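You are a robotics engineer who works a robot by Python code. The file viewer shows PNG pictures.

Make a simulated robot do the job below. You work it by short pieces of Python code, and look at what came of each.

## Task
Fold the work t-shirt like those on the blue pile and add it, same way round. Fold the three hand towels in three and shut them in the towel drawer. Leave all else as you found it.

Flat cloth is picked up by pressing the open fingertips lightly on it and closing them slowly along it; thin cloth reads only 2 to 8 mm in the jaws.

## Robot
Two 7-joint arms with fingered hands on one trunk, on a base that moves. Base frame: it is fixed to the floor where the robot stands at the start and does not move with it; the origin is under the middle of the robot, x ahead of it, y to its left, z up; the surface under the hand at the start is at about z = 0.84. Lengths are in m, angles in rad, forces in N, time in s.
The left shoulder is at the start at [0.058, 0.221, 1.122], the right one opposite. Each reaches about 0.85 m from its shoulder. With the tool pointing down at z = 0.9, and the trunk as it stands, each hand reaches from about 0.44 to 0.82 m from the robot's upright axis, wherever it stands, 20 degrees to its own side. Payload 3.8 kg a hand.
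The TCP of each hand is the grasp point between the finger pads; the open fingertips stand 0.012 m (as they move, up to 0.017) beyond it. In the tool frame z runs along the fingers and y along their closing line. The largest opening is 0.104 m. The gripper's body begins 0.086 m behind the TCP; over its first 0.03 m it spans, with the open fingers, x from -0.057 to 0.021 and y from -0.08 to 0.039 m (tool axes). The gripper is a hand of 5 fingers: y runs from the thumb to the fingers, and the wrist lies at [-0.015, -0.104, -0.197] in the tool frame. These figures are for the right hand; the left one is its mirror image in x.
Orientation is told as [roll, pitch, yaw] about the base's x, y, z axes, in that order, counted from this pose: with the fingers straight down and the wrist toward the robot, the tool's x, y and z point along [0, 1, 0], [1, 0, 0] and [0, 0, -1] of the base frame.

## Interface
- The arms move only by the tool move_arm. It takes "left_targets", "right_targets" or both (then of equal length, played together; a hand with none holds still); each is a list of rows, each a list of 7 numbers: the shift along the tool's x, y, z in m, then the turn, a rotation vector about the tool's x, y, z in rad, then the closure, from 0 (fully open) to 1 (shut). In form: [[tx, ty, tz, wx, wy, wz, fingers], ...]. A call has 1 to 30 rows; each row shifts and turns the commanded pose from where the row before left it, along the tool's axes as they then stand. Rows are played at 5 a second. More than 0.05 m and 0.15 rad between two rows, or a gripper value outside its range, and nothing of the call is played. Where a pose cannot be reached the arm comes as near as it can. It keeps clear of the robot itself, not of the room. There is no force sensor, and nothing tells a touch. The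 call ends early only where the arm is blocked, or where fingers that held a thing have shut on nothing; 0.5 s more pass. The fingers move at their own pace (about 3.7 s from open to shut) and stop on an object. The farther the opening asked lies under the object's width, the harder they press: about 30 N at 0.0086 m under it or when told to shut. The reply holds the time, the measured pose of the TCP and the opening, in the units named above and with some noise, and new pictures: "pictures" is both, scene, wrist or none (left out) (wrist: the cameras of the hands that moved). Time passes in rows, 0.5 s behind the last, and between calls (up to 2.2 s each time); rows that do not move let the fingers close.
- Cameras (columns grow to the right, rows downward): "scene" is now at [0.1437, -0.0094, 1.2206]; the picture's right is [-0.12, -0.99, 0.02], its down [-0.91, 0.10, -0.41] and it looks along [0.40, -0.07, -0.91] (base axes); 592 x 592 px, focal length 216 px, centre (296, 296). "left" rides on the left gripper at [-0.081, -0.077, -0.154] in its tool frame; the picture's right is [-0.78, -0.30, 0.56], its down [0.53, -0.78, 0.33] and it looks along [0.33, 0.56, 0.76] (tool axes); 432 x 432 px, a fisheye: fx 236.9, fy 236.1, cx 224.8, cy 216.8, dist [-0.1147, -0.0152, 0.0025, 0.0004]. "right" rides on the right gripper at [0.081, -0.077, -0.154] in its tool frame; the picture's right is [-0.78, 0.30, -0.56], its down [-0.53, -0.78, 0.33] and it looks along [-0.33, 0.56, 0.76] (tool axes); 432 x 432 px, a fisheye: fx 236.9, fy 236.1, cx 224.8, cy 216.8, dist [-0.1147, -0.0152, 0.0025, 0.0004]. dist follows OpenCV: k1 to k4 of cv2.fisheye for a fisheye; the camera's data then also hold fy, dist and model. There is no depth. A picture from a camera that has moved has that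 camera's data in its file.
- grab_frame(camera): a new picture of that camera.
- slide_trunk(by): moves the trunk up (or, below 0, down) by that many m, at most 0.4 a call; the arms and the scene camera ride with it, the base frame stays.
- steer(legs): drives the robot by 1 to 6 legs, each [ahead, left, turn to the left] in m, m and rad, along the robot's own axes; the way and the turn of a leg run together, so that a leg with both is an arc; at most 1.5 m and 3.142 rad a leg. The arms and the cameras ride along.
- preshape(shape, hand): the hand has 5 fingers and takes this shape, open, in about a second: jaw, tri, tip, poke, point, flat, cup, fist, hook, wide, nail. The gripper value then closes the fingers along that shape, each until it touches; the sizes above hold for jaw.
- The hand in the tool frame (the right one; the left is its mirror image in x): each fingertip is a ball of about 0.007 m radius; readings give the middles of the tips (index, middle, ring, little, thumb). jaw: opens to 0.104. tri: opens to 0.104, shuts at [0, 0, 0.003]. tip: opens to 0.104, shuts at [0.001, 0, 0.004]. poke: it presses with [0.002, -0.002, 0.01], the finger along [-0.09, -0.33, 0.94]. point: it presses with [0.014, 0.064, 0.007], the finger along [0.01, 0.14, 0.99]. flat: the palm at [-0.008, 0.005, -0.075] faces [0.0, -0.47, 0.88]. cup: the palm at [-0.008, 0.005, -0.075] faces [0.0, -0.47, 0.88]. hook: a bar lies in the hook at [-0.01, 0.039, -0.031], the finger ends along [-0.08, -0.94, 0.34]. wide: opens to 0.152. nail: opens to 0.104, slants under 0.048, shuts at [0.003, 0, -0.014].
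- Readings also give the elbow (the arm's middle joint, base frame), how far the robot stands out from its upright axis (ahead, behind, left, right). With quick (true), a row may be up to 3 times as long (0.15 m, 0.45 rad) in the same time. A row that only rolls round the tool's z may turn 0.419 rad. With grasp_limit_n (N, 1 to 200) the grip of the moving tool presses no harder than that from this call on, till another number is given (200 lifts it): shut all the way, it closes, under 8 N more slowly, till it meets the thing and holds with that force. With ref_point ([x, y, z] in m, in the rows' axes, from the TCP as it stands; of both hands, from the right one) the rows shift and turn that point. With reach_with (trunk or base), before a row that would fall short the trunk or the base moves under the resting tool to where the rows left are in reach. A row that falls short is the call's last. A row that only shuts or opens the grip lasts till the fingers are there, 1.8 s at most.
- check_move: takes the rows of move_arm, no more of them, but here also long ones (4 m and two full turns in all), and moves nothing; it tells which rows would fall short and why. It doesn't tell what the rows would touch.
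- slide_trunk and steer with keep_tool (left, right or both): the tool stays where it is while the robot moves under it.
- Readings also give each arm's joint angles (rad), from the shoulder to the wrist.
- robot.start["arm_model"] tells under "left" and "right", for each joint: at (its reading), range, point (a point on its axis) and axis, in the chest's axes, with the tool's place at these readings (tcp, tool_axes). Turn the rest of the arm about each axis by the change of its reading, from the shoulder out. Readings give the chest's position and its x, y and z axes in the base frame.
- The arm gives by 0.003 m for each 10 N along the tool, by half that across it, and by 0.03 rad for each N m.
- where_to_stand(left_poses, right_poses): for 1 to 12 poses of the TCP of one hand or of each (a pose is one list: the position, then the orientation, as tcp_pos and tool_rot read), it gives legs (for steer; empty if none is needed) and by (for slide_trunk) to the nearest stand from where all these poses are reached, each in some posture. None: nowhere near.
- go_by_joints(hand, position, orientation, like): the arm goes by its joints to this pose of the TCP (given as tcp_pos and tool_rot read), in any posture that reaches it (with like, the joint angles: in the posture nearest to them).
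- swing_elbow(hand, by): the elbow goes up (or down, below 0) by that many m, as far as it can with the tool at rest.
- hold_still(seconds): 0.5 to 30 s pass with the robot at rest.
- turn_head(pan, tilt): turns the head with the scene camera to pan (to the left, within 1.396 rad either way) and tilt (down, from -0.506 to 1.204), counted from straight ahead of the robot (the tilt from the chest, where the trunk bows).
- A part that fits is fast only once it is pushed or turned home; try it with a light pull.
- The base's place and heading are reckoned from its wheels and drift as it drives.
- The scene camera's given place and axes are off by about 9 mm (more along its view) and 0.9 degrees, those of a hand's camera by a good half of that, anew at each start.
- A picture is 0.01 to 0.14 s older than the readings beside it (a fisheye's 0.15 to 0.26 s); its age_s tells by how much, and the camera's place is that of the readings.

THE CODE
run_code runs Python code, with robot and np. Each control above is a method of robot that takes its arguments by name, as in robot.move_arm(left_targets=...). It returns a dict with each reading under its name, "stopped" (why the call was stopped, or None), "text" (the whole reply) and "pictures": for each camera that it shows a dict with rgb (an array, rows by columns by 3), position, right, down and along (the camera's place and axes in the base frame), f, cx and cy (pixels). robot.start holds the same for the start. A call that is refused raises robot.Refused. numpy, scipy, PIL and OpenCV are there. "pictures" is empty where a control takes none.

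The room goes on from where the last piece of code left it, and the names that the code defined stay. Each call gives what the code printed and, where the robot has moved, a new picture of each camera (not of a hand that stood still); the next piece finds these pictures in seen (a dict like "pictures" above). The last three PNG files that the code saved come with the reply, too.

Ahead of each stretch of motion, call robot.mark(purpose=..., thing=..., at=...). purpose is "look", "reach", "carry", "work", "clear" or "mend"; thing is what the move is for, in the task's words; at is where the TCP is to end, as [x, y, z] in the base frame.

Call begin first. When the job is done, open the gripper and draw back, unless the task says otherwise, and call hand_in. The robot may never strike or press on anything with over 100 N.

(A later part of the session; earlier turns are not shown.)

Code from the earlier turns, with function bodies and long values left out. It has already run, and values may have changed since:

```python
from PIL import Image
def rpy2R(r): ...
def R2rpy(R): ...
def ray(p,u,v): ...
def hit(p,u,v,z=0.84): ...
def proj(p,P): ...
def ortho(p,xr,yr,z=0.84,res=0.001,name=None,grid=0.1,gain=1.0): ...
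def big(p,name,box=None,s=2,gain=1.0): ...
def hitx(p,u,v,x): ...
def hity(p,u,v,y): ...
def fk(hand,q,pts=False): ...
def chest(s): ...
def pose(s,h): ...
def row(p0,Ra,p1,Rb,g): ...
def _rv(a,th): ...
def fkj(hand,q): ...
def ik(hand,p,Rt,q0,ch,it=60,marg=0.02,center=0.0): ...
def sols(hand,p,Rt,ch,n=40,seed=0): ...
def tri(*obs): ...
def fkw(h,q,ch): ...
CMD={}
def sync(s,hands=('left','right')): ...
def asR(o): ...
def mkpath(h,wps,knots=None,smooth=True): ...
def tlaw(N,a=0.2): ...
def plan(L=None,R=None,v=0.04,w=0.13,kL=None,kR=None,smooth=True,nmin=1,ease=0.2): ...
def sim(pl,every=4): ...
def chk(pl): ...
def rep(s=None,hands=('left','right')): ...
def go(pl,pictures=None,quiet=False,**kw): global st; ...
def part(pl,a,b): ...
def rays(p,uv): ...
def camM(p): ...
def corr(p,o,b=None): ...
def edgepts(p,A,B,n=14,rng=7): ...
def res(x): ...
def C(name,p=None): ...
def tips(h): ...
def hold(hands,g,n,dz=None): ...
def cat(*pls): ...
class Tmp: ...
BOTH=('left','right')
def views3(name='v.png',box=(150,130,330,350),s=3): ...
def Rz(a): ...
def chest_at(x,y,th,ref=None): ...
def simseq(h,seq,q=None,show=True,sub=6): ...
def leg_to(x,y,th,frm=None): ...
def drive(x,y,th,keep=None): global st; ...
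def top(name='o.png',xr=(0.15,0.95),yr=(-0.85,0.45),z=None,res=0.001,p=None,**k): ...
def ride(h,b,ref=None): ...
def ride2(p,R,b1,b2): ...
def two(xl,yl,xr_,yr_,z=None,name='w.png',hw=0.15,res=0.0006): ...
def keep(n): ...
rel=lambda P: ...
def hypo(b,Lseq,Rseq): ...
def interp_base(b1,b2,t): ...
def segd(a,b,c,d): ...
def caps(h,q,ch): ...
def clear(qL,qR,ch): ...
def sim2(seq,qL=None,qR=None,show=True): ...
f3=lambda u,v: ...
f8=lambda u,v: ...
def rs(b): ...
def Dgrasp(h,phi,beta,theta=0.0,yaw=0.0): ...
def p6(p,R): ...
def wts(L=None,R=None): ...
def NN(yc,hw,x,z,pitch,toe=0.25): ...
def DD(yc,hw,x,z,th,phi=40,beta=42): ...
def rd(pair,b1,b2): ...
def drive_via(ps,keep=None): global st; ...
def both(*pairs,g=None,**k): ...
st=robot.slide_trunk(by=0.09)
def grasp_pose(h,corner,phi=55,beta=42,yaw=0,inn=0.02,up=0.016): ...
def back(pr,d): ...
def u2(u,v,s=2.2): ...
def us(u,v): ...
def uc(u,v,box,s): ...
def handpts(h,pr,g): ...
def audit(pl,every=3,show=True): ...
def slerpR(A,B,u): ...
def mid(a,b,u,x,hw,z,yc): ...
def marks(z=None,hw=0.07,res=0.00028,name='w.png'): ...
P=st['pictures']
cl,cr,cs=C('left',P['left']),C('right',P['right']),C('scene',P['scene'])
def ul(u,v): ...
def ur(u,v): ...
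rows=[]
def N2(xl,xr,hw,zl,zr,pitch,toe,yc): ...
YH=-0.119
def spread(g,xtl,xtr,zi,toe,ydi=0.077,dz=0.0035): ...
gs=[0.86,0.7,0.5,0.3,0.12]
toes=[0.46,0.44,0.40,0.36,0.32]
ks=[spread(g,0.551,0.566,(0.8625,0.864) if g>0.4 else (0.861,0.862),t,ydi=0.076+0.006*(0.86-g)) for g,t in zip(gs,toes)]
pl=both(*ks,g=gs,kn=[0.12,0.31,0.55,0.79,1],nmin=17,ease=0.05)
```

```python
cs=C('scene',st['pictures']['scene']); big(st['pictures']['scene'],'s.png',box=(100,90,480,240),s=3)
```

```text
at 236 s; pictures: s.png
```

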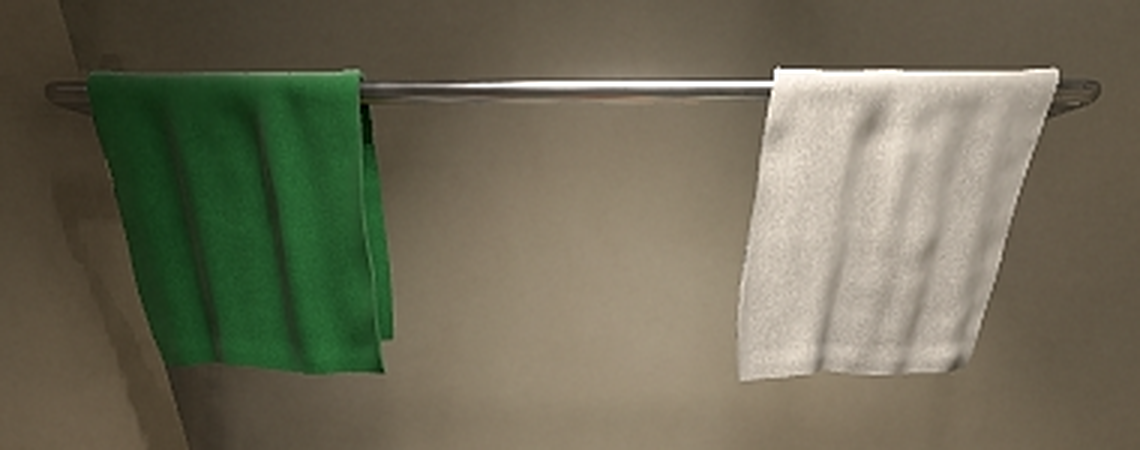

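```python
def wallc(q,ch,h='left'):
    return sorted([(round(max(a[1],b[1])+r,3),n) for n,a,b,r in caps(h,q,ch)],reverse=True)[:3]
gbl=np.array([0.772,0.314,1.273]); gbr=np.array([0.766,0.084,1.268])
qD={'left':np.array([1.0,0.05,-0.25,1.3,-0.1,-0.54,2.45]),'right':np.array([1.05,0.08,-0.31,1.21,0.15,-0.46,2.35])}
for G in ((-0.02,0.0,0.12),(-0.02,0.02,0.18),(-0.02,-0.02,0.2)):
  for phi,yaw in ((55,0.0),(55,0.15),(48,0.15)):
    ch=chest_at(*G)
    L=grasp_pose('left',gbl,phi,42,yaw,0.022,0.016); R_=grasp_pose('right',gbr,55,42,yaw*0.5,0.022,0.016)
    qL,eL,PL_=ik('left',L[0],L[1],qD['left'],ch); qR,eR,PR_=ik('right',R_[0],R_[1],qD['right'],ch)
    print(G,phi,yaw,'qL',qL.round(2),'qR',qR.round(2),'e %.3f %.3f'%(eL,eR),wallc(qL,ch),clear(qL,qR,ch)[0])
```

```text
(-0.02, 0.0, 0.12) 55 0.0 qL [ 1.4   0.45 -0.87  0.82  1.33 -0.15  1.84] qR [ 1.17 -0.38 -0.05  0.87 -0.86 -0.41  2.83] e 0.000 0.000 [(np.float64(0.439), 'elbow'), (np.float64(0.425), 'cam'), (np.float64(0.414), 'wrist')] 0.125
(-0.02, 0.0, 0.12) 55 0.15 qL [ 1.22  0.25 -0.39  0.93  0.38 -0.31  2.28] qR [ 1.16 -0.34 -0.08  0.89 -0.61 -0.37  2.63] e 0.000 0.000 [(np.float64(0.409), 'elbow'), (np.float64(0.399), 'cam'), (np.float64(0.384), 'wrist')] 0.123
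(-0.02, 0.0, 0.12) 48 0.15 qL [ 1.19  0.2  -0.31  0.94  0.32 -0.3   2.38] qR [ 1.16 -0.34 -0.08  0.89 -0.61 -0.37  2.63] e 0.000 0.000 [(np.float64(0.402), 'cam'), (np.float64(0.399), 'elbow'), (np.float64(0.377), 'wrist')] 0.119
(-0.02, 0.02, 0.18) 55 0.0 qL [ 1.48  0.33 -1.03  0.72  1.49 -0.09  1.78] qR [ 1.08 -0.3  -0.05  1.06 -0.67 -0.46  2.64] e 0.000 0.000 [(np.float64(0.439), 'elbow'), (np.float64(0.425), 'cam'), (np.float64(0.415), 'upper')] 0.125
(-0.02, 0.02, 0.18) 55 0.15 qL [ 1.27  0.14 -0.42  0.84  0.32 -0.28  2.32] qR [ 1.08 -0.22 -0.12  1.08 -0.44 -0.45  2.54] e 0.000 0.000 [(np.float64(0.413), 'elbow'), (np.float64(0.399), 'cam'), (np.float64(0.384), 'wrist')] 0.123
(-0.02, 0.02, 0.18) 48 0.15 qL [ 1.25  0.09 -0.34  0.84  0.24 -0.26  2.42] qR [ 1.08 -0.22 -0.12  1.08 -0.44 -0.45  2.54] e 0.000 0.000 [(np.float64(0.402), 'elbow'), (np.float64(0.402), 'cam'), (np.float64(0.377), 'wrist')] 0.119
(-0.02, -0.02, 0.2) 55 0.0 qL [ 1.46  0.23 -0.69  0.53  1.89 -0.25  1.05] qR [ 1.14 -0.37  0.01  0.94 -0.89 -0.43  2.78] e 0.000 0.000 [(np.float64(0.425), 'cam'), (np.float64(0.399), 'wrist'), (np.float64(0.392), 'elbow')] 0.125
(-0.02, -0.02, 0.2) 55 0.15 qL [ 1.36  0.22 -0.6   0.72  0.62 -0.19  2.22] qR [ 1.13 -0.31 -0.05  0.97 -0.64 -0.41  2.64] e 0.000 0.000 [(np.float64(0.399), 'cam'), (np.float64(0.393), 'elbow'), (np.float64(0.384), 'wrist')] 0.123
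(-0.02, -0.02, 0.2) 48 0.15 qL [ 1.33  0.18 -0.51  0.72  0.52 -0.18  2.33] qR [ 1.13 -0.31 -0.05  0.97 -0.64 -0.41  2.64] e 0.000 0.000 [(np.float64(0.402), 'cam'), (np.float64(0.385), 'elbow'), (np.float64(0.377), 'wrist')] 0.119
at 236 s; pictures: none, as the robot has not moved
```

```python
print('corner line',hitx(cs,110,50,1.0),hitx(cs,150,200,1.0),hitx(cs,183,299,1.0),'table far-left',hit(cs,193,296,0.842), hit(cs,19,496,0.842))
print('green corners now',hitx(cs,*uc(167,367,(100,90),3),0.772),hitx(cs,*uc(384,373,(100,90),3),0.766),'white',hitx(cs,*uc(740,380,(100,90),3),0.747),hitx(cs,*uc(968,366,(100,90),3),0.738))
G=(-0.012,-0.03,0.2); b1=tuple(st['robot x, y, heading'])
gL=grasp_pose('left',gbl,52,42,0.18,0.022,0.016); gR=grasp_pose('right',gbr,55,42,0.08,0.022,0.016)
uL=(gL[0]+[-0.004,0.008,-0.05],gL[1]); uR=(gR[0]+[-0.004,-0.014,-0.05],gR[1])
pre=rd((uL,uR),G,b1); print(pre)
A=(CMD['left'][:2],CMD['right'][:2])
k1=N2(0.612,0.627,0.104,0.872,0.873,0.02,0.32,YH); k2=N2(0.615,0.625,0.115,0.93,0.93,-0.15,0.25,YH)
def mid2(a,b,u,pL,pR): return ((np.array(pL),slerpR(asR(a[0][1]),asR(b[0][1]),u)),(np.array(pR),slerpR(asR(a[1][1]),asR(b[1][1]),u)))
k3=mid2(k2,pre,0.3,[0.60,0.04,1.03],[0.59,-0.27,1.03]); k4=mid2(k2,pre,0.65,[0.64,0.05,1.15],[0.61,-0.24,1.15])
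pl=both(k1,k2,k3,k4,pre,g=[0.12,0.2,0.35,0.45,0.45],kn=[0.1,0.25,0.48,0.74,1],v=0.035,w=0.145,ease=0.12)
audit(pl,2); chk(pl)
```

```text
corner line [1.    0.454 1.718] [1.    0.467 1.287] [1.    0.446 0.821] table far-left [0.995 0.388 0.842] [0.212 0.379 0.842]
green corners now [0.772 0.316 1.271] [0.766 0.083 1.267] white [ 0.747 -0.289  1.266] [ 0.738 -0.514  1.282]
((array([0.734, 0.038, 1.239]), array([[-0.01 ,  0.751,  0.66 ],
       [-0.616,  0.515, -0.596],
       [-0.788, -0.412,  0.458]])), (array([ 0.688, -0.165,  1.234]), array([[-0.066,  0.675,  0.735],
       [-0.57 , -0.63 ,  0.527],
       [ 0.819, -0.384,  0.426]])))
1  l [ 0.607 -0.016  0.865] g0.12 q [ 1.14  0.2  -0.86  0.72  0.8  -0.9   0.03] elb [0.2  0.12 1.09] low 0.854 r [ 0.623 -0.222  0.866] g0.12 q [ 1.27  0.   -0.87  0.37  0.84 -0.8  -0.07] elb [ 0.21 -0.34  1.13] low 0.855 0.038
3  l [ 0.612 -0.015  0.874] g0.13 q [ 1.18  0.17 -0.85  0.65  0.81 -0.91 -0.  ] elb [0.2  0.11 1.1 ] low 0.862 r [ 0.627 -0.223  0.875] g0.13 q [ 1.34 -0.07 -0.84  0.19  0.87 -0.78 -0.15] elb [ 0.22 -0.32  1.15] low 0.863 0.038
5  l [ 0.614 -0.01   0.901] g0.17 q [ 1.13  0.27 -0.85  0.87  0.75 -0.92  0.14] elb [0.19 0.14 1.09] low 0.888 r [ 0.626 -0.228  0.901] g0.17 q [ 1.42 -0.12 -0.82  0.05  0.91 -0.71 -0.2 ] elb [ 0.22 -0.3   1.17] low 0.888 0.048
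7  l [ 0.615 -0.003  0.934] g0.21 q [ 1.09  0.36 -0.84  1.06  0.69 -0.92  0.26] elb [0.18 0.17 1.09] low 0.916 r [ 0.625 -0.235  0.934] g0.21 q [ 1.46 -0.11 -0.83  0.05  0.94 -0.69 -0.17] elb [ 0.22 -0.3   1.18] low 0.916 0.067
9  l [0.61  0.012 0.965] g0.25 q [ 1.05  0.44 -0.75  1.17  0.75 -0.92  0.33] elb [0.17 0.19 1.08] low 0.946 r [ 0.614 -0.248  0.965] g0.25 q [ 1.49 -0.05 -0.79  0.05  1.07 -0.71 -0.2 ] elb [ 0.22 -0.32  1.19] low 0.945 0.128
11  l [0.604 0.029 0.998] g0.30 q [ 0.98  0.52 -0.62  1.26  0.9  -0.9   0.41] elb [0.16 0.21 1.07] low 0.978 r [ 0.598 -0.263  0.998] g0.30 q [ 1.51  0.04 -0.69  0.05  1.28 -0.77 -0.25] elb [ 0.23 -0.35  1.2 ] low 0.977 0.229
13  l [0.6   0.04  1.031] g0.35 q [ 0.92  0.55 -0.5   1.31  1.02 -0.86  0.51] elb [0.14 0.23 1.06] low 1.013 r [ 0.59  -0.27   1.031] g0.35 q [ 1.51  0.1  -0.62  0.05  1.48 -0.8  -0.25] elb [ 0.23 -0.37  1.2 ] low 1.011 0.311
15  l [0.605 0.045 1.065] g0.38 q [ 0.88  0.54 -0.41  1.33  1.08 -0.82  0.63] elb [0.14 0.23 1.06] low 1.041 r [ 0.592 -0.266  1.066] g0.38 q [ 1.52  0.12 -0.59  0.05  1.64 -0.79 -0.21] elb [ 0.23 -0.38  1.2 ] low 1.044 0.322
17  l [0.617 0.048 1.101] g0.41 q [ 0.88  0.51 -0.34  1.32  1.11 -0.77  0.75] elb [0.14 0.22 1.06] low 1.066 r [ 0.598 -0.258  1.101] g0.41 q [ 1.52  0.12 -0.58  0.05  1.79 -0.74 -0.15] elb [ 0.23 -0.38  1.21] low 1.070 0.318
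19  l [0.632 0.05  1.135] g0.44 q [ 0.88  0.45 -0.28  1.29  1.1  -0.7   0.9 ] elb [0.15 0.21 1.05] low 1.091 r [ 0.606 -0.246  1.135] g0.44 q [ 1.52  0.09 -0.55  0.05  1.96 -0.64 -0.12] elb [ 0.23 -0.37  1.2 ] low 1.094 0.304
21  l [0.649 0.05  1.164] g0.45 q [ 0.9   0.38 -0.22  1.26  1.05 -0.62  1.07] elb [0.15 0.19 1.05] low 1.109 r [ 0.616 -0.233  1.164] g0.45 q [ 1.5   0.04 -0.48  0.05  2.17 -0.51 -0.17] elb [ 0.23 -0.35  1.2 ] low 1.112 0.277
23  l [0.672 0.048 1.191] g0.45 q [ 0.94  0.28 -0.17  1.18  0.96 -0.53  1.25] elb [0.17 0.16 1.05] low 1.119 r [ 0.634 -0.215  1.19 ] g0.45 q [ 1.49 -0.07 -0.29  0.05  2.48 -0.33 -0.46] elb [ 0.23 -0.33  1.2 ] low 1.120 0.232
25  l [0.7   0.044 1.216] g0.45 q [ 1.01  0.15 -0.11  1.05  0.84 -0.42  1.42] elb [0.18 0.13 1.07] low 1.129 r [ 0.658 -0.192  1.213] g0.45 q [ 1.49 -0.21  0.35  0.05  2.84 -0.25 -1.26] elb [ 0.22 -0.31  1.2 ] low 1.128 0.175
27  l [0.727 0.039 1.235] g0.45 q [ 1.12  0.04 -0.03  0.88  0.74 -0.3   1.53] elb [0.2  0.1  1.09] low 1.138 r [ 0.682 -0.17   1.23 ] g0.45 q [ 1.53 -0.31  1.01  0.05  2.84 -0.33 -1.75] elb [ 0.22 -0.29  1.2 ] low 1.136 0.131
28  l [0.734 0.038 1.239] g0.45 q [ 1.15  0.02 -0.01  0.82  0.73 -0.27  1.55] elb [0.2  0.09 1.1 ] low 1.141 r [ 0.688 -0.165  1.234] g0.45 q [ 1.54 -0.33  1.11  0.05  2.84 -0.35 -1.81] elb [ 0.22 -0.29  1.2 ] low 1.138 0.121
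rows 29 minclear (np.float64(0.038), 'cam', 'cam') err 0.1254 Lelb ymax 0.227 zmin 1.051 Relb ymin -0.378 zmin 1.110
CHECK: every row is in reach
at 236 s; pictures: scene
```

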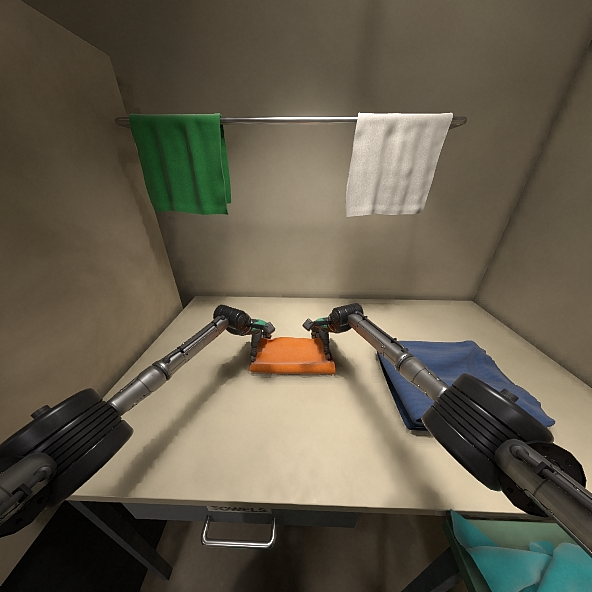

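```python
k1=N2(0.612,0.620,0.104,0.872,0.873,0.01,0.32,YH); k2=N2(0.612,0.615,0.115,0.93,0.93,-0.15,0.25,YH)
k3=mid2(k2,pre,0.3,[0.59,0.04,1.03],[0.58,-0.27,1.03]); k4=mid2(k2,pre,0.65,[0.63,0.05,1.15],[0.60,-0.24,1.15])
PL=both(k1,k2,k3,k4,pre,g=[0.12,0.2,0.35,0.45,0.45],kn=[0.1,0.25,0.48,0.74,1],v=0.035,w=0.145,ease=0.12)
audit(PL,4)
robot.mark(purpose='clear',thing='orange hand towel',at=[0.61,0.0,0.95])
go(part(PL,0,9),pictures='both')
big(st['pictures']['left'],'l.png',box=(150,100,432,432),s=2.5); big(st['pictures']['right'],'r.png',box=(0,100,282,432),s=2.5,gain=1.1)
top('o.png',(0.40,0.75),(-0.35,0.1),res=0.0006,grid=0.05,z=0.857)
```

```text
3  l [ 0.612 -0.015  0.874] g0.13 q [ 1.17  0.18 -0.85  0.67  0.81 -0.91  0.01] elb [0.2  0.12 1.1 ] low 0.863 r [ 0.62  -0.223  0.875] g0.13 q [ 1.25  0.05 -0.88  0.47  0.82 -0.85 -0.01] elb [ 0.21 -0.35  1.12] low 0.864 0.038
7  l [ 0.612 -0.003  0.934] g0.21 q [ 1.09  0.37 -0.83  1.08  0.68 -0.93  0.27] elb [0.18 0.17 1.08] low 0.916 r [ 0.614 -0.235  0.934] g0.21 q [ 1.13  0.3  -0.9   1.03  0.65 -0.92  0.34] elb [ 0.19 -0.42  1.09] low 0.916 0.061
11  l [0.595 0.029 0.998] g0.30 q [ 0.96  0.54 -0.61  1.31  0.89 -0.91  0.43] elb [0.15 0.22 1.07] low 0.978 r [ 0.587 -0.263  0.998] g0.30 q [ 0.95  0.52 -0.69  1.39  0.77 -0.89  0.6 ] elb [ 0.15 -0.49  1.07] low 0.977 0.205
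15  l [0.595 0.045 1.065] g0.38 q [ 0.85  0.57 -0.4   1.39  1.07 -0.83  0.66] elb [0.13 0.23 1.05] low 1.041 r [ 0.582 -0.266  1.066] g0.38 q [ 0.81  0.54 -0.48  1.54  0.81 -0.78  0.92] elb [ 0.13 -0.5   1.04] low 1.044 0.301
19  l [0.622 0.05  1.135] g0.44 q [ 0.85  0.47 -0.27  1.35  1.09 -0.71  0.94] elb [0.14 0.21 1.05] low 1.091 r [ 0.595 -0.246  1.135] g0.44 q [ 0.74  0.36 -0.32  1.6   0.59 -0.71  1.32] elb [ 0.13 -0.45  1.02] low 1.094 0.284
23  l [0.664 0.048 1.191] g0.45 q [ 0.91  0.29 -0.17  1.23  0.94 -0.54  1.28] elb [0.16 0.16 1.05] low 1.119 r [ 0.626 -0.215  1.19 ] g0.45 q [ 0.74 -0.01 -0.16  1.51  0.2  -0.6   1.67] elb [ 0.14 -0.35  1.01] low 1.120 0.232
27  l [0.726 0.039 1.235] g0.45 q [ 1.11  0.04 -0.03  0.89  0.73 -0.31  1.54] elb [0.2  0.1  1.09] low 1.138 r [ 0.681 -0.17   1.23 ] g0.45 q [ 0.94 -0.38  0.06  1.13 -0.48 -0.33  2.27] elb [ 0.16 -0.25  1.06] low 1.136 0.153
28  l [0.734 0.038 1.239] g0.45 q [ 1.15  0.02 -0.01  0.82  0.72 -0.27  1.56] elb [0.2  0.09 1.1 ] low 1.141 r [ 0.688 -0.165  1.234] g0.45 q [ 0.98 -0.38  0.05  1.06 -0.65 -0.32  2.5 ] elb [ 0.17 -0.25  1.07] low 1.138 0.143
rows 29 minclear (np.float64(0.038), 'cam', 'cam') err 0.0002 Lelb ymax 0.233 zmin 1.044 Relb ymin -0.499 zmin 1.002
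t 239.0 stopped None base [-0.0954, -0.1336, 0.004] chest [-0.1057, -0.1359, 1.2194] out [0.77, 0.37, 0.4, 0.38]
  left [0.6088, 0.0035, 0.9505] [-0.058, -0.187, -0.211] w 0.0789 elb [0.1759, 0.1841, 1.0829] q [1.065, 0.417, -0.806, 1.154, 0.703, -0.934, 0.309] dev [-0.001  0.     0.001]
  right [0.6093, -0.2405, 0.9497] [0.049, -0.195, 0.208] w 0.0807 elb [0.184, -0.4399, 1.087] q [1.1, 0.361, -0.878, 1.134, 0.649, -0.925, 0.403] dev [-0.  0.  0.]
at 239 s; pictures: scene, right, left, l.png, r.png, o.png
```

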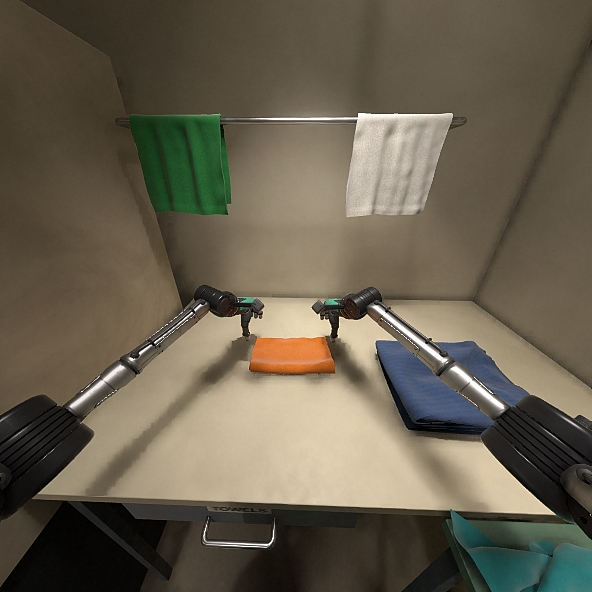

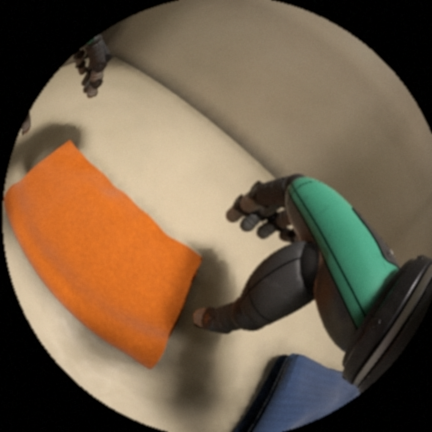

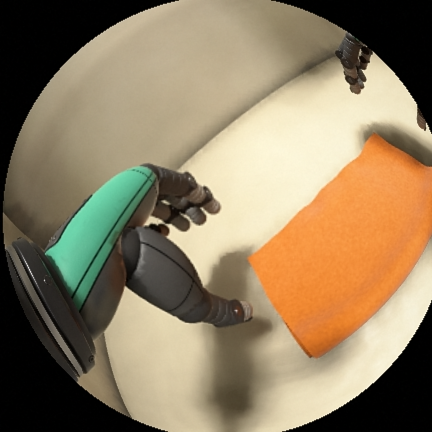

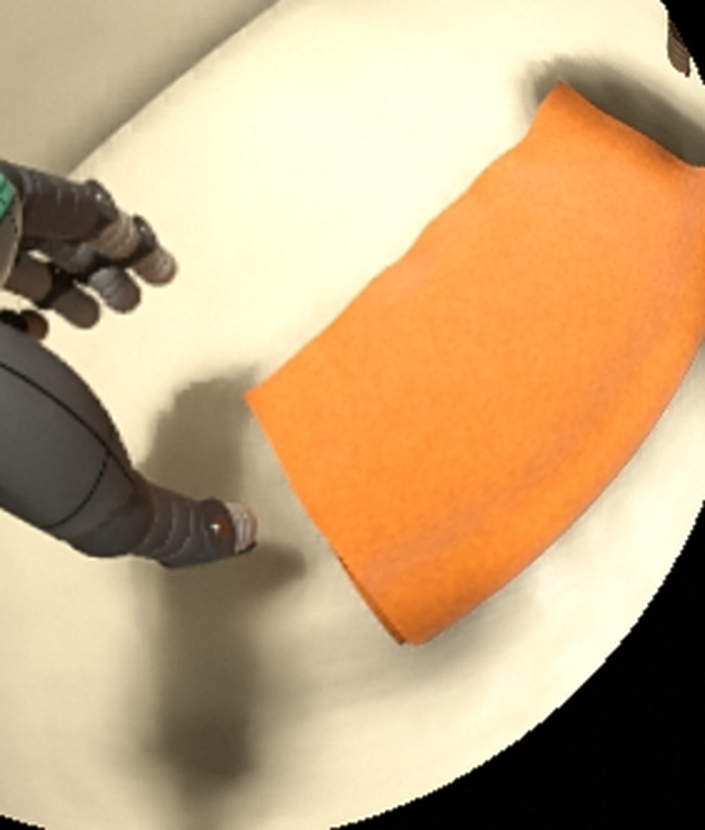

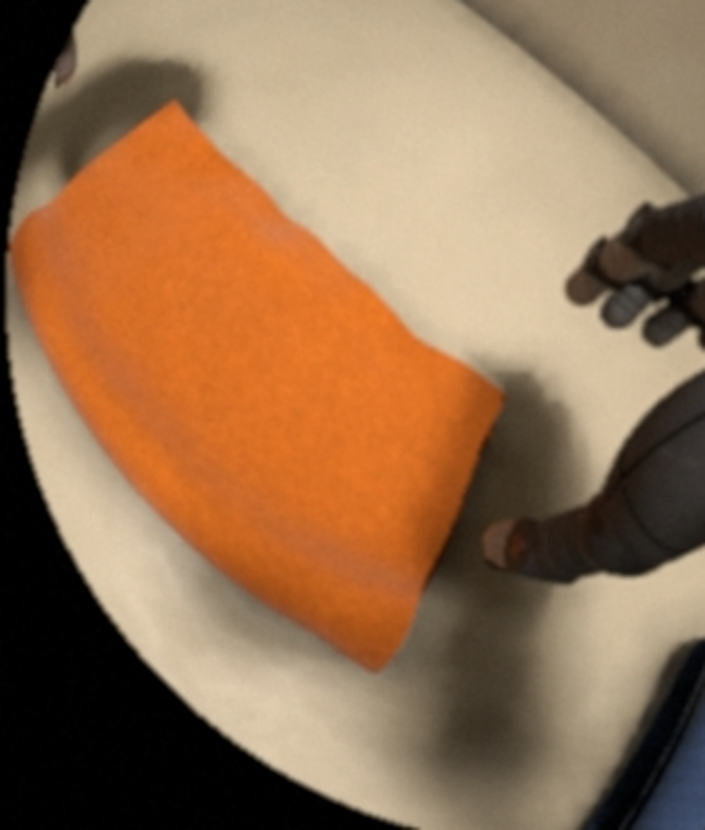

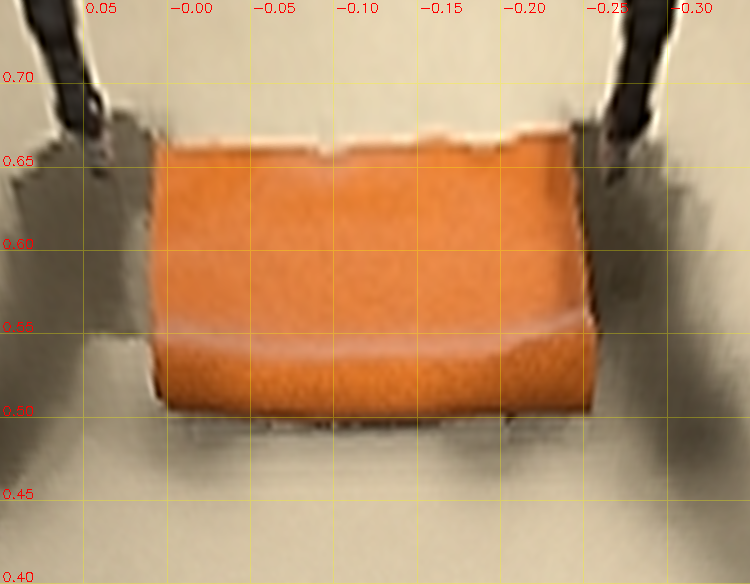

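```python
keep('orange_done')
robot.mark(purpose='reach',thing='green hand towel',at=[float(v) for v in uL[0]])
ok=go(part(PL,9,29))
qL=np.array(st['left_joint angles']); print('wall at G',wallc(qL,chest_at(*G)))
```

```text
t 244.2 stopped None base [-0.0954, -0.1336, 0.004] chest [-0.1055, -0.1359, 1.2191] out [0.87, 0.37, 0.34, 0.34]
  left [0.733, 0.0383, 1.2397] [-2.094, 0.421, 0.604] w 0.0569 elb [0.2039, 0.102, 1.1032] q [1.145, 0.07, -0.115, 0.836, 0.684, -0.244, 1.707] dev [-0.001  0.     0.001]
  right [0.686, -0.1645, 1.2355] [2.052, 0.393, -0.747] w 0.0575 elb [0.168, -0.26, 1.0689] q [0.976, -0.337, -0.023, 1.077, -0.651, -0.349, 2.578] dev [-0.002  0.     0.002]
wall at G [(np.float64(0.403), 'cam'), (np.float64(0.379), 'wrist'), (np.float64(0.359), 'hand')]
at 244 s; pictures: scene, right, left
```

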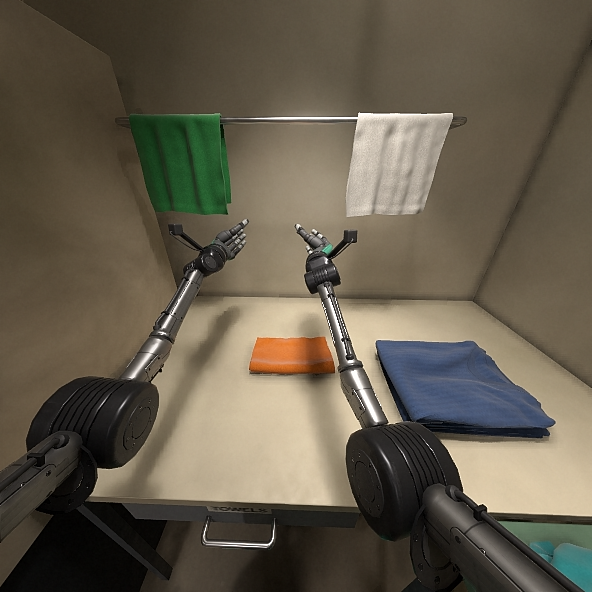

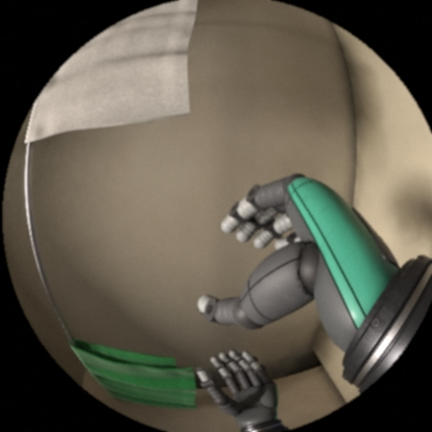

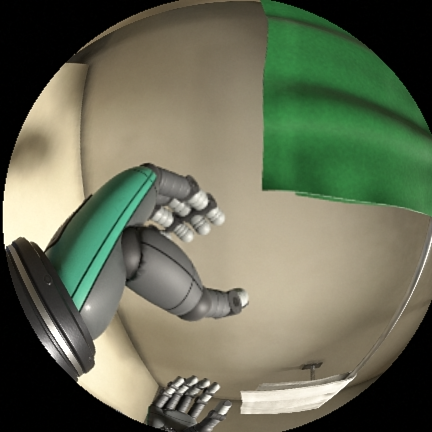

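```python
drive(*G)
pp={c:robot.grab_frame(camera=c)['pictures'][c] for c in ('scene','left','right')}
big(pp['left'],'l.png',s=2.2); big(pp['right'],'r.png',s=2.2); big(pp['scene'],'s.png',box=(150,80,390,300),s=4)
print(tips('left').round(3)); print(tips('right').round(3))
```

```text
t 246.3 stopped None base [-0.0112, -0.0343, 0.196] chest [-0.0206, -0.0355, 1.219] out [0.87, 0.37, 0.32, 0.35]
  left [0.7673, 0.3009, 1.2399] [-2.095, 0.42, 0.803] w 0.0569 elb [0.2361, 0.259, 1.103] q [1.145, 0.07, -0.115, 0.836, 0.684, -0.244, 1.707] dev [0.033 0.263 0.001]
  right [0.7614, 0.093, 1.235] [2.053, 0.393, -0.55] w 0.0575 elb [0.273, -0.1029, 1.0691] q [0.976, -0.337, -0.021, 1.075, -0.654, -0.347, 2.578] dev [0.074 0.258 0.001]
[[0.793 0.326 1.232]
 [0.795 0.316 1.218]
 [0.793 0.308 1.204]
 [0.787 0.305 1.185]
 [0.747 0.275 1.257]]
[[0.791 0.076 1.229]
 [0.792 0.085 1.214]
 [0.789 0.091 1.198]
 [0.782 0.091 1.18 ]
 [0.735 0.112 1.25 ]]
at 246 s; pictures: scene, right, left, l.png, r.png, s.png
```

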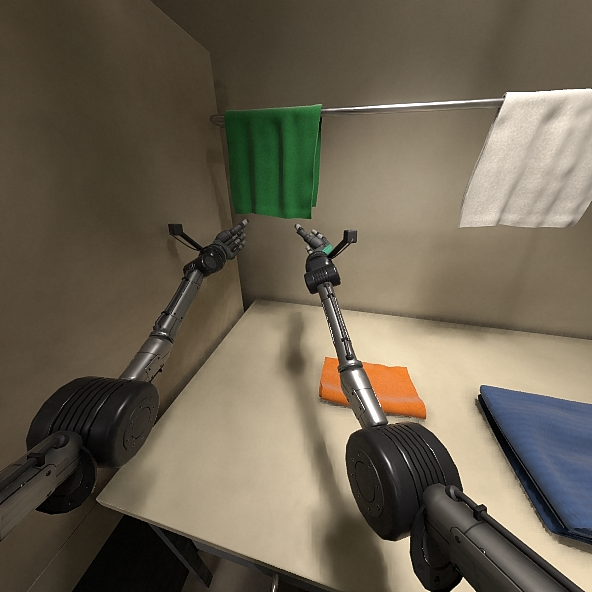

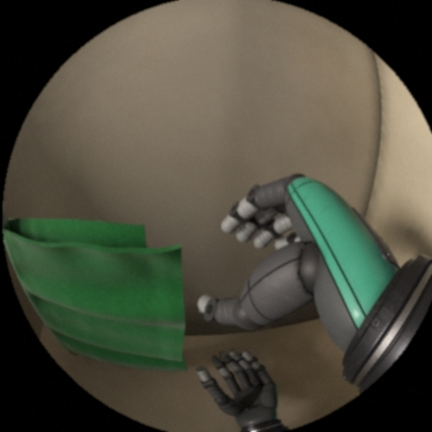

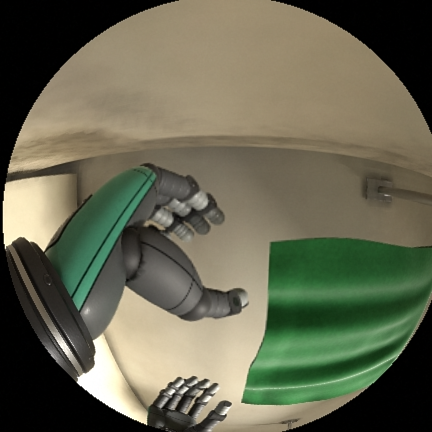

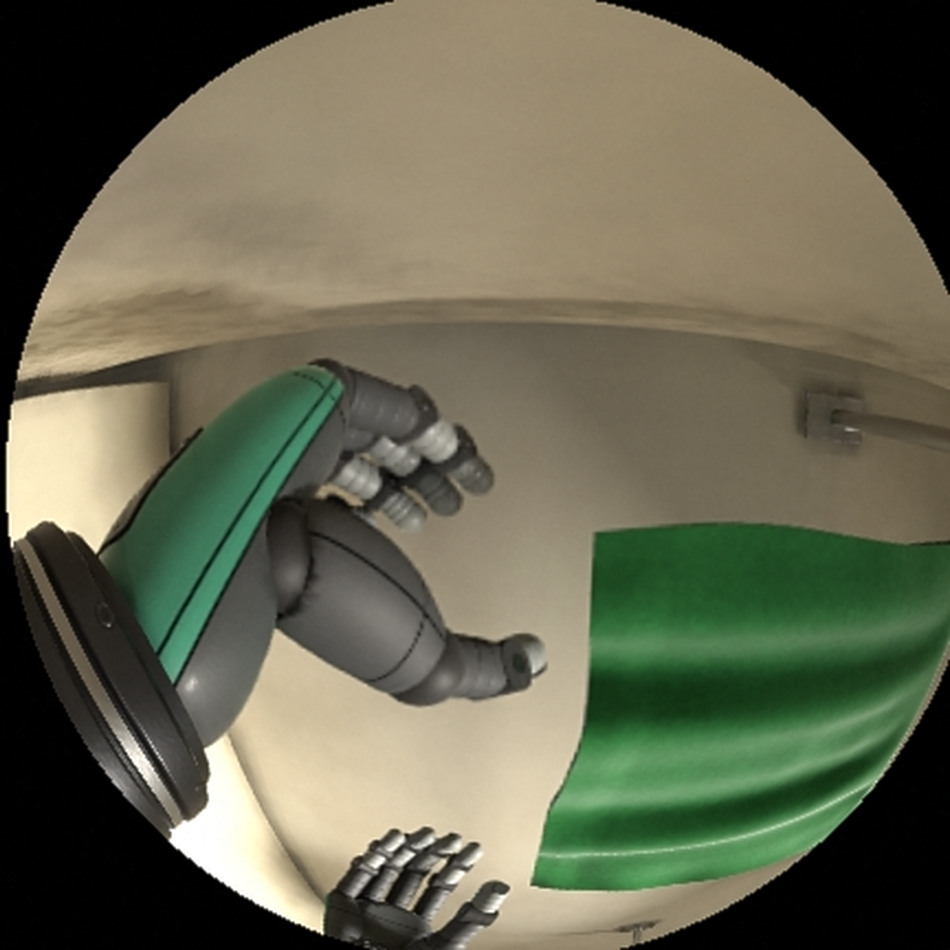

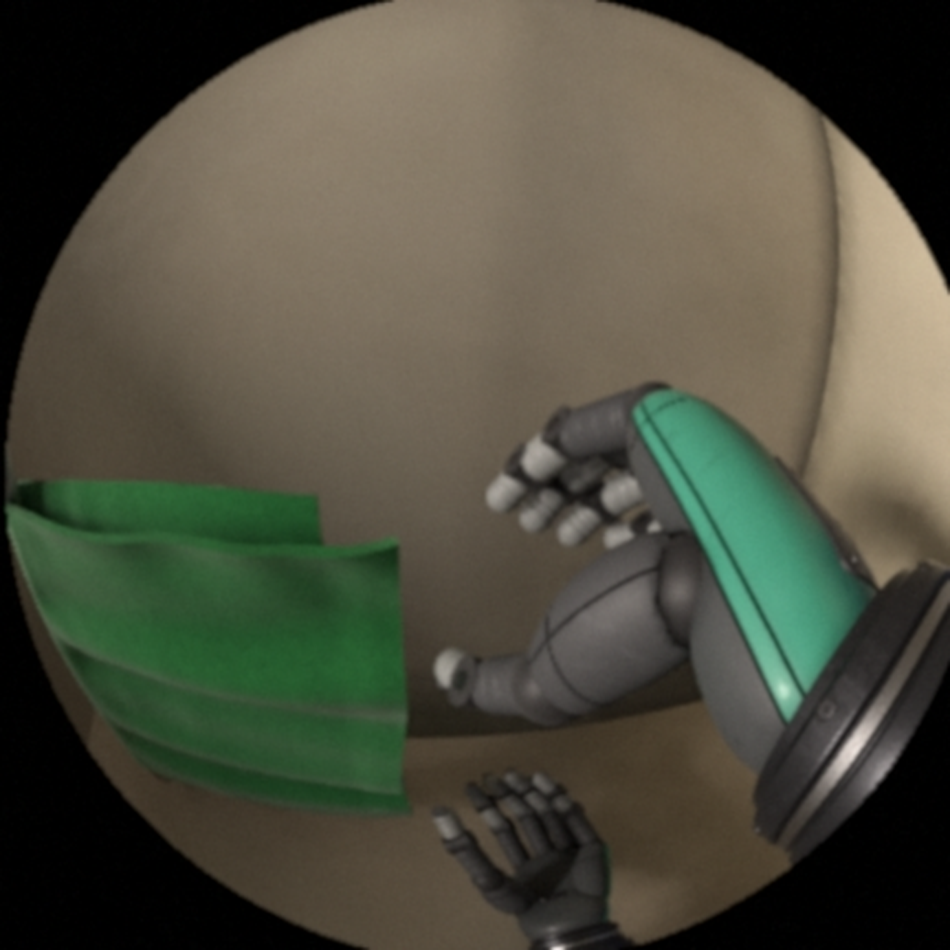

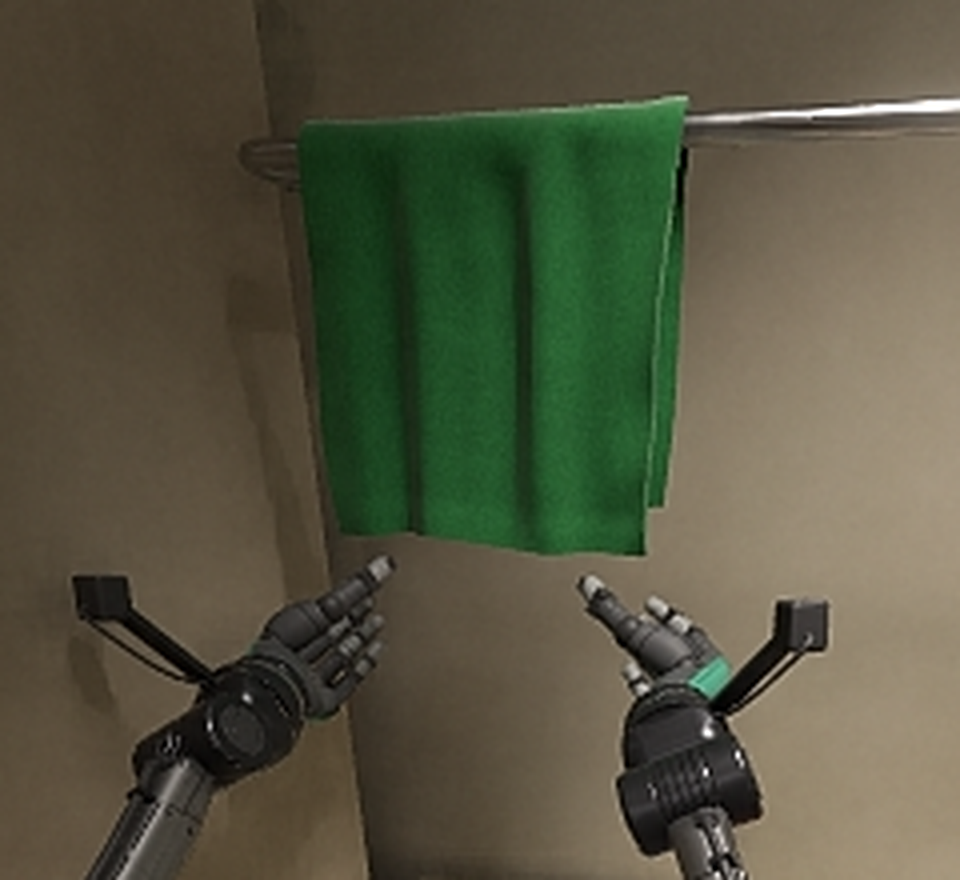

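```python
cl,cr,cs=C('left',pp['left']),C('right',pp['right']),C('scene',pp['scene'])
def us(u,v): return uc(u,v,(150,80),4)
print('L corner',tri((cl,*u2(595,533)),(cr,*u2(412,812)),(cs,*us(341,535))), tri((cl,*u2(595,533)),(cr,*u2(412,812))), tri((cl,*u2(595,533)),(cs,*us(341,535))))
print('R corner',tri((cr,*u2(398,540)),(cl,*u2(532,884)),(cs,*us(646,555))), tri((cr,*u2(398,540)),(cl,*u2(532,884))), tri((cr,*u2(398,540)),(cs,*us(646,555))))
print('R back',tri((cr,*u2(318,496)),(cs,*us(664,506))))
print('ridge R',tri((cr,*u2(408,718)),(cl,*u2(541,856))))
for h,c,o in (('left',cl,cr),('right',cr,cl)):
    print(h,'own',(proj(c,tips(h))*2.2).round(0).tolist(),'other',(proj(o,tips(h))*2.2).round(0).tolist(),'scene',((proj(cs,tips(h))-[150,80])*4).round(0).tolist())
```

```text
L corner (array([0.77 , 0.315, 1.277]), np.float64(0.0032)) (array([0.77 , 0.315, 1.279]), np.float64(0.0004)) (array([0.767, 0.315, 1.277]), np.float64(0.0024))
R corner (array([0.76 , 0.078, 1.271]), np.float64(0.0016)) (array([0.761, 0.077, 1.271]), np.float64(0.0006)) (array([0.764, 0.08 , 1.27 ]), np.float64(0.001))
R back (array([0.779, 0.07 , 1.3  ]), np.float64(0.0004))
ridge R (array([0.741, 0.151, 1.272]), np.float64(0.001))
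left own [[474.0, 482.0], [442.0, 504.0], [409.0, 521.0], [362.0, 529.0], [522.0, 657.0]] other [[474.0, 793.0], [493.0, 783.0], [513.0, 779.0], [542.0, 781.0], [445.0, 818.0]] scene [[347.0, 584.0], [362.0, 602.0], [372.0, 620.0], [375.0, 646.0], [379.0, 564.0]]
right own [[507.0, 493.0], [541.0, 512.0], [577.0, 527.0], [623.0, 535.0], [462.0, 665.0]] other [[472.0, 850.0], [449.0, 841.0], [424.0, 834.0], [395.0, 835.0], [492.0, 887.0]] scene [[654.0, 604.0], [641.0, 623.0], [632.0, 643.0], [629.0, 669.0], [591.0, 586.0]]
at 246 s; pictures: none, as the robot has not moved
```

```python
print('ridge L?',tri((cl,*u2(590,645)),(cr,*u2(410,803))),tri((cl,*u2(590,645)),(cr,*u2(402,792))),tri((cl,*u2(562,790)),(cr,*u2(402,792))), tri((cl,*u2(590,655)),(cs,*us(408,532))))
gL=(np.array([0.770,0.294,1.292]),CMD['left'][1]); gR=(np.array([0.760,0.100,1.286]),CMD['right'][1])
for h in BOTH: CMD[h][2]=0.45
pl=both((gL,gR),g=0.45,v=0.013)
audit(pl,2); ok=chk(pl)
```

```text
ridge L? (array([0.759, 0.275, 1.279]), np.float64(0.0014)) (array([0.766, 0.271, 1.281]), np.float64(0.0004)) (array([0.737, 0.215, 1.277]), np.float64(0.0011)) (array([0.772, 0.262, 1.28 ]), np.float64(0.0022))
1  l [0.768 0.298 1.26 ] g0.45 q [ 1.18  0.05 -0.08  0.84  0.61 -0.28  1.74] elb [0.24 0.25 1.11] low 1.162 r [0.761 0.096 1.255] g0.45 q [ 1.01 -0.34 -0.03  1.07 -0.63 -0.38  2.57] elb [ 0.28 -0.1   1.08] low 1.159 0.137
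3  l [0.77  0.295 1.283] g0.45 q [ 1.22  0.02 -0.04  0.83  0.54 -0.32  1.77] elb [0.25 0.25 1.12] low 1.185 r [0.76  0.099 1.278] g0.45 q [ 1.06 -0.34 -0.04  1.07 -0.61 -0.42  2.55] elb [ 0.28 -0.1   1.09] low 1.181 0.131
4  l [0.77  0.294 1.292] g0.45 q [ 1.23  0.02 -0.03  0.83  0.52 -0.33  1.78] elb [0.25 0.25 1.13] low 1.194 r [0.76  0.1   1.286] g0.45 q [ 1.07 -0.34 -0.04  1.07 -0.6  -0.44  2.55] elb [ 0.28 -0.1   1.09] low 1.190 0.129
rows 5 minclear (np.float64(0.129), 'hand', 'hand') err 0.0002 Lelb ymax 0.257 zmin 1.106 Relb ymin -0.102 zmin 1.072
CHECK: every row is in reach
at 246 s; pictures: scene
```

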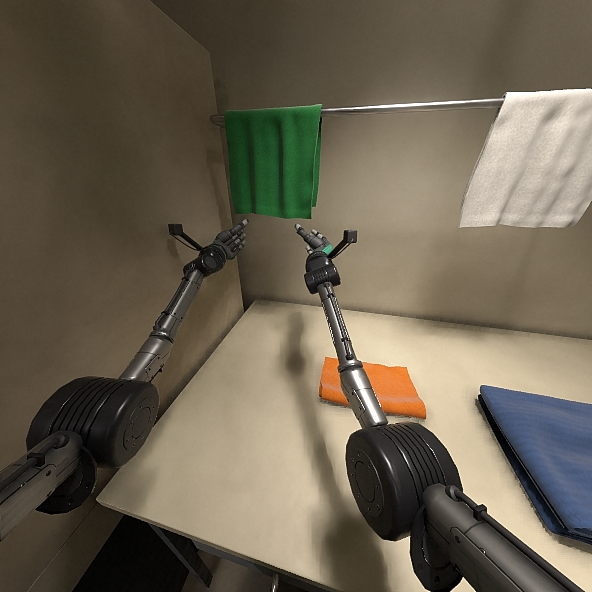

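```python
gL=(np.array([0.767,0.295,1.292]),CMD['left'][1])
robot.mark(purpose='reach',thing='green hand towel',at=[float(v) for v in gL[0]])
go(both((gL,gR),g=0.45,v=0.012),pictures='both')
big(st['pictures']['left'],'l.png',box=(140,150,340,350),s=4,gain=1.2); big(st['pictures']['right'],'r.png',box=(110,150,310,350),s=4,gain=1.5)
```

```text
t 247.8 stopped None base [-0.0113, -0.0344, 0.196] chest [-0.0207, -0.0352, 1.2194] out [0.87, 0.37, 0.32, 0.35]
  left [0.7674, 0.2953, 1.2919] [-2.093, 0.422, 0.803] w 0.0569 elb [0.247, 0.248, 1.123] q [1.22, 0.017, -0.024, 0.855, 0.51, -0.347, 1.787] dev [ 0.  0. -0.]
  right [0.7597, 0.0998, 1.2863] [2.053, 0.393, -0.55] w 0.0575 elb [0.2961, -0.1187, 1.0912] q [1.082, -0.248, -0.185, 1.068, -0.586, -0.487, 2.702] dev [-0. -0.  0.]
at 248 s; pictures: scene, right, left, l.png, r.png
```

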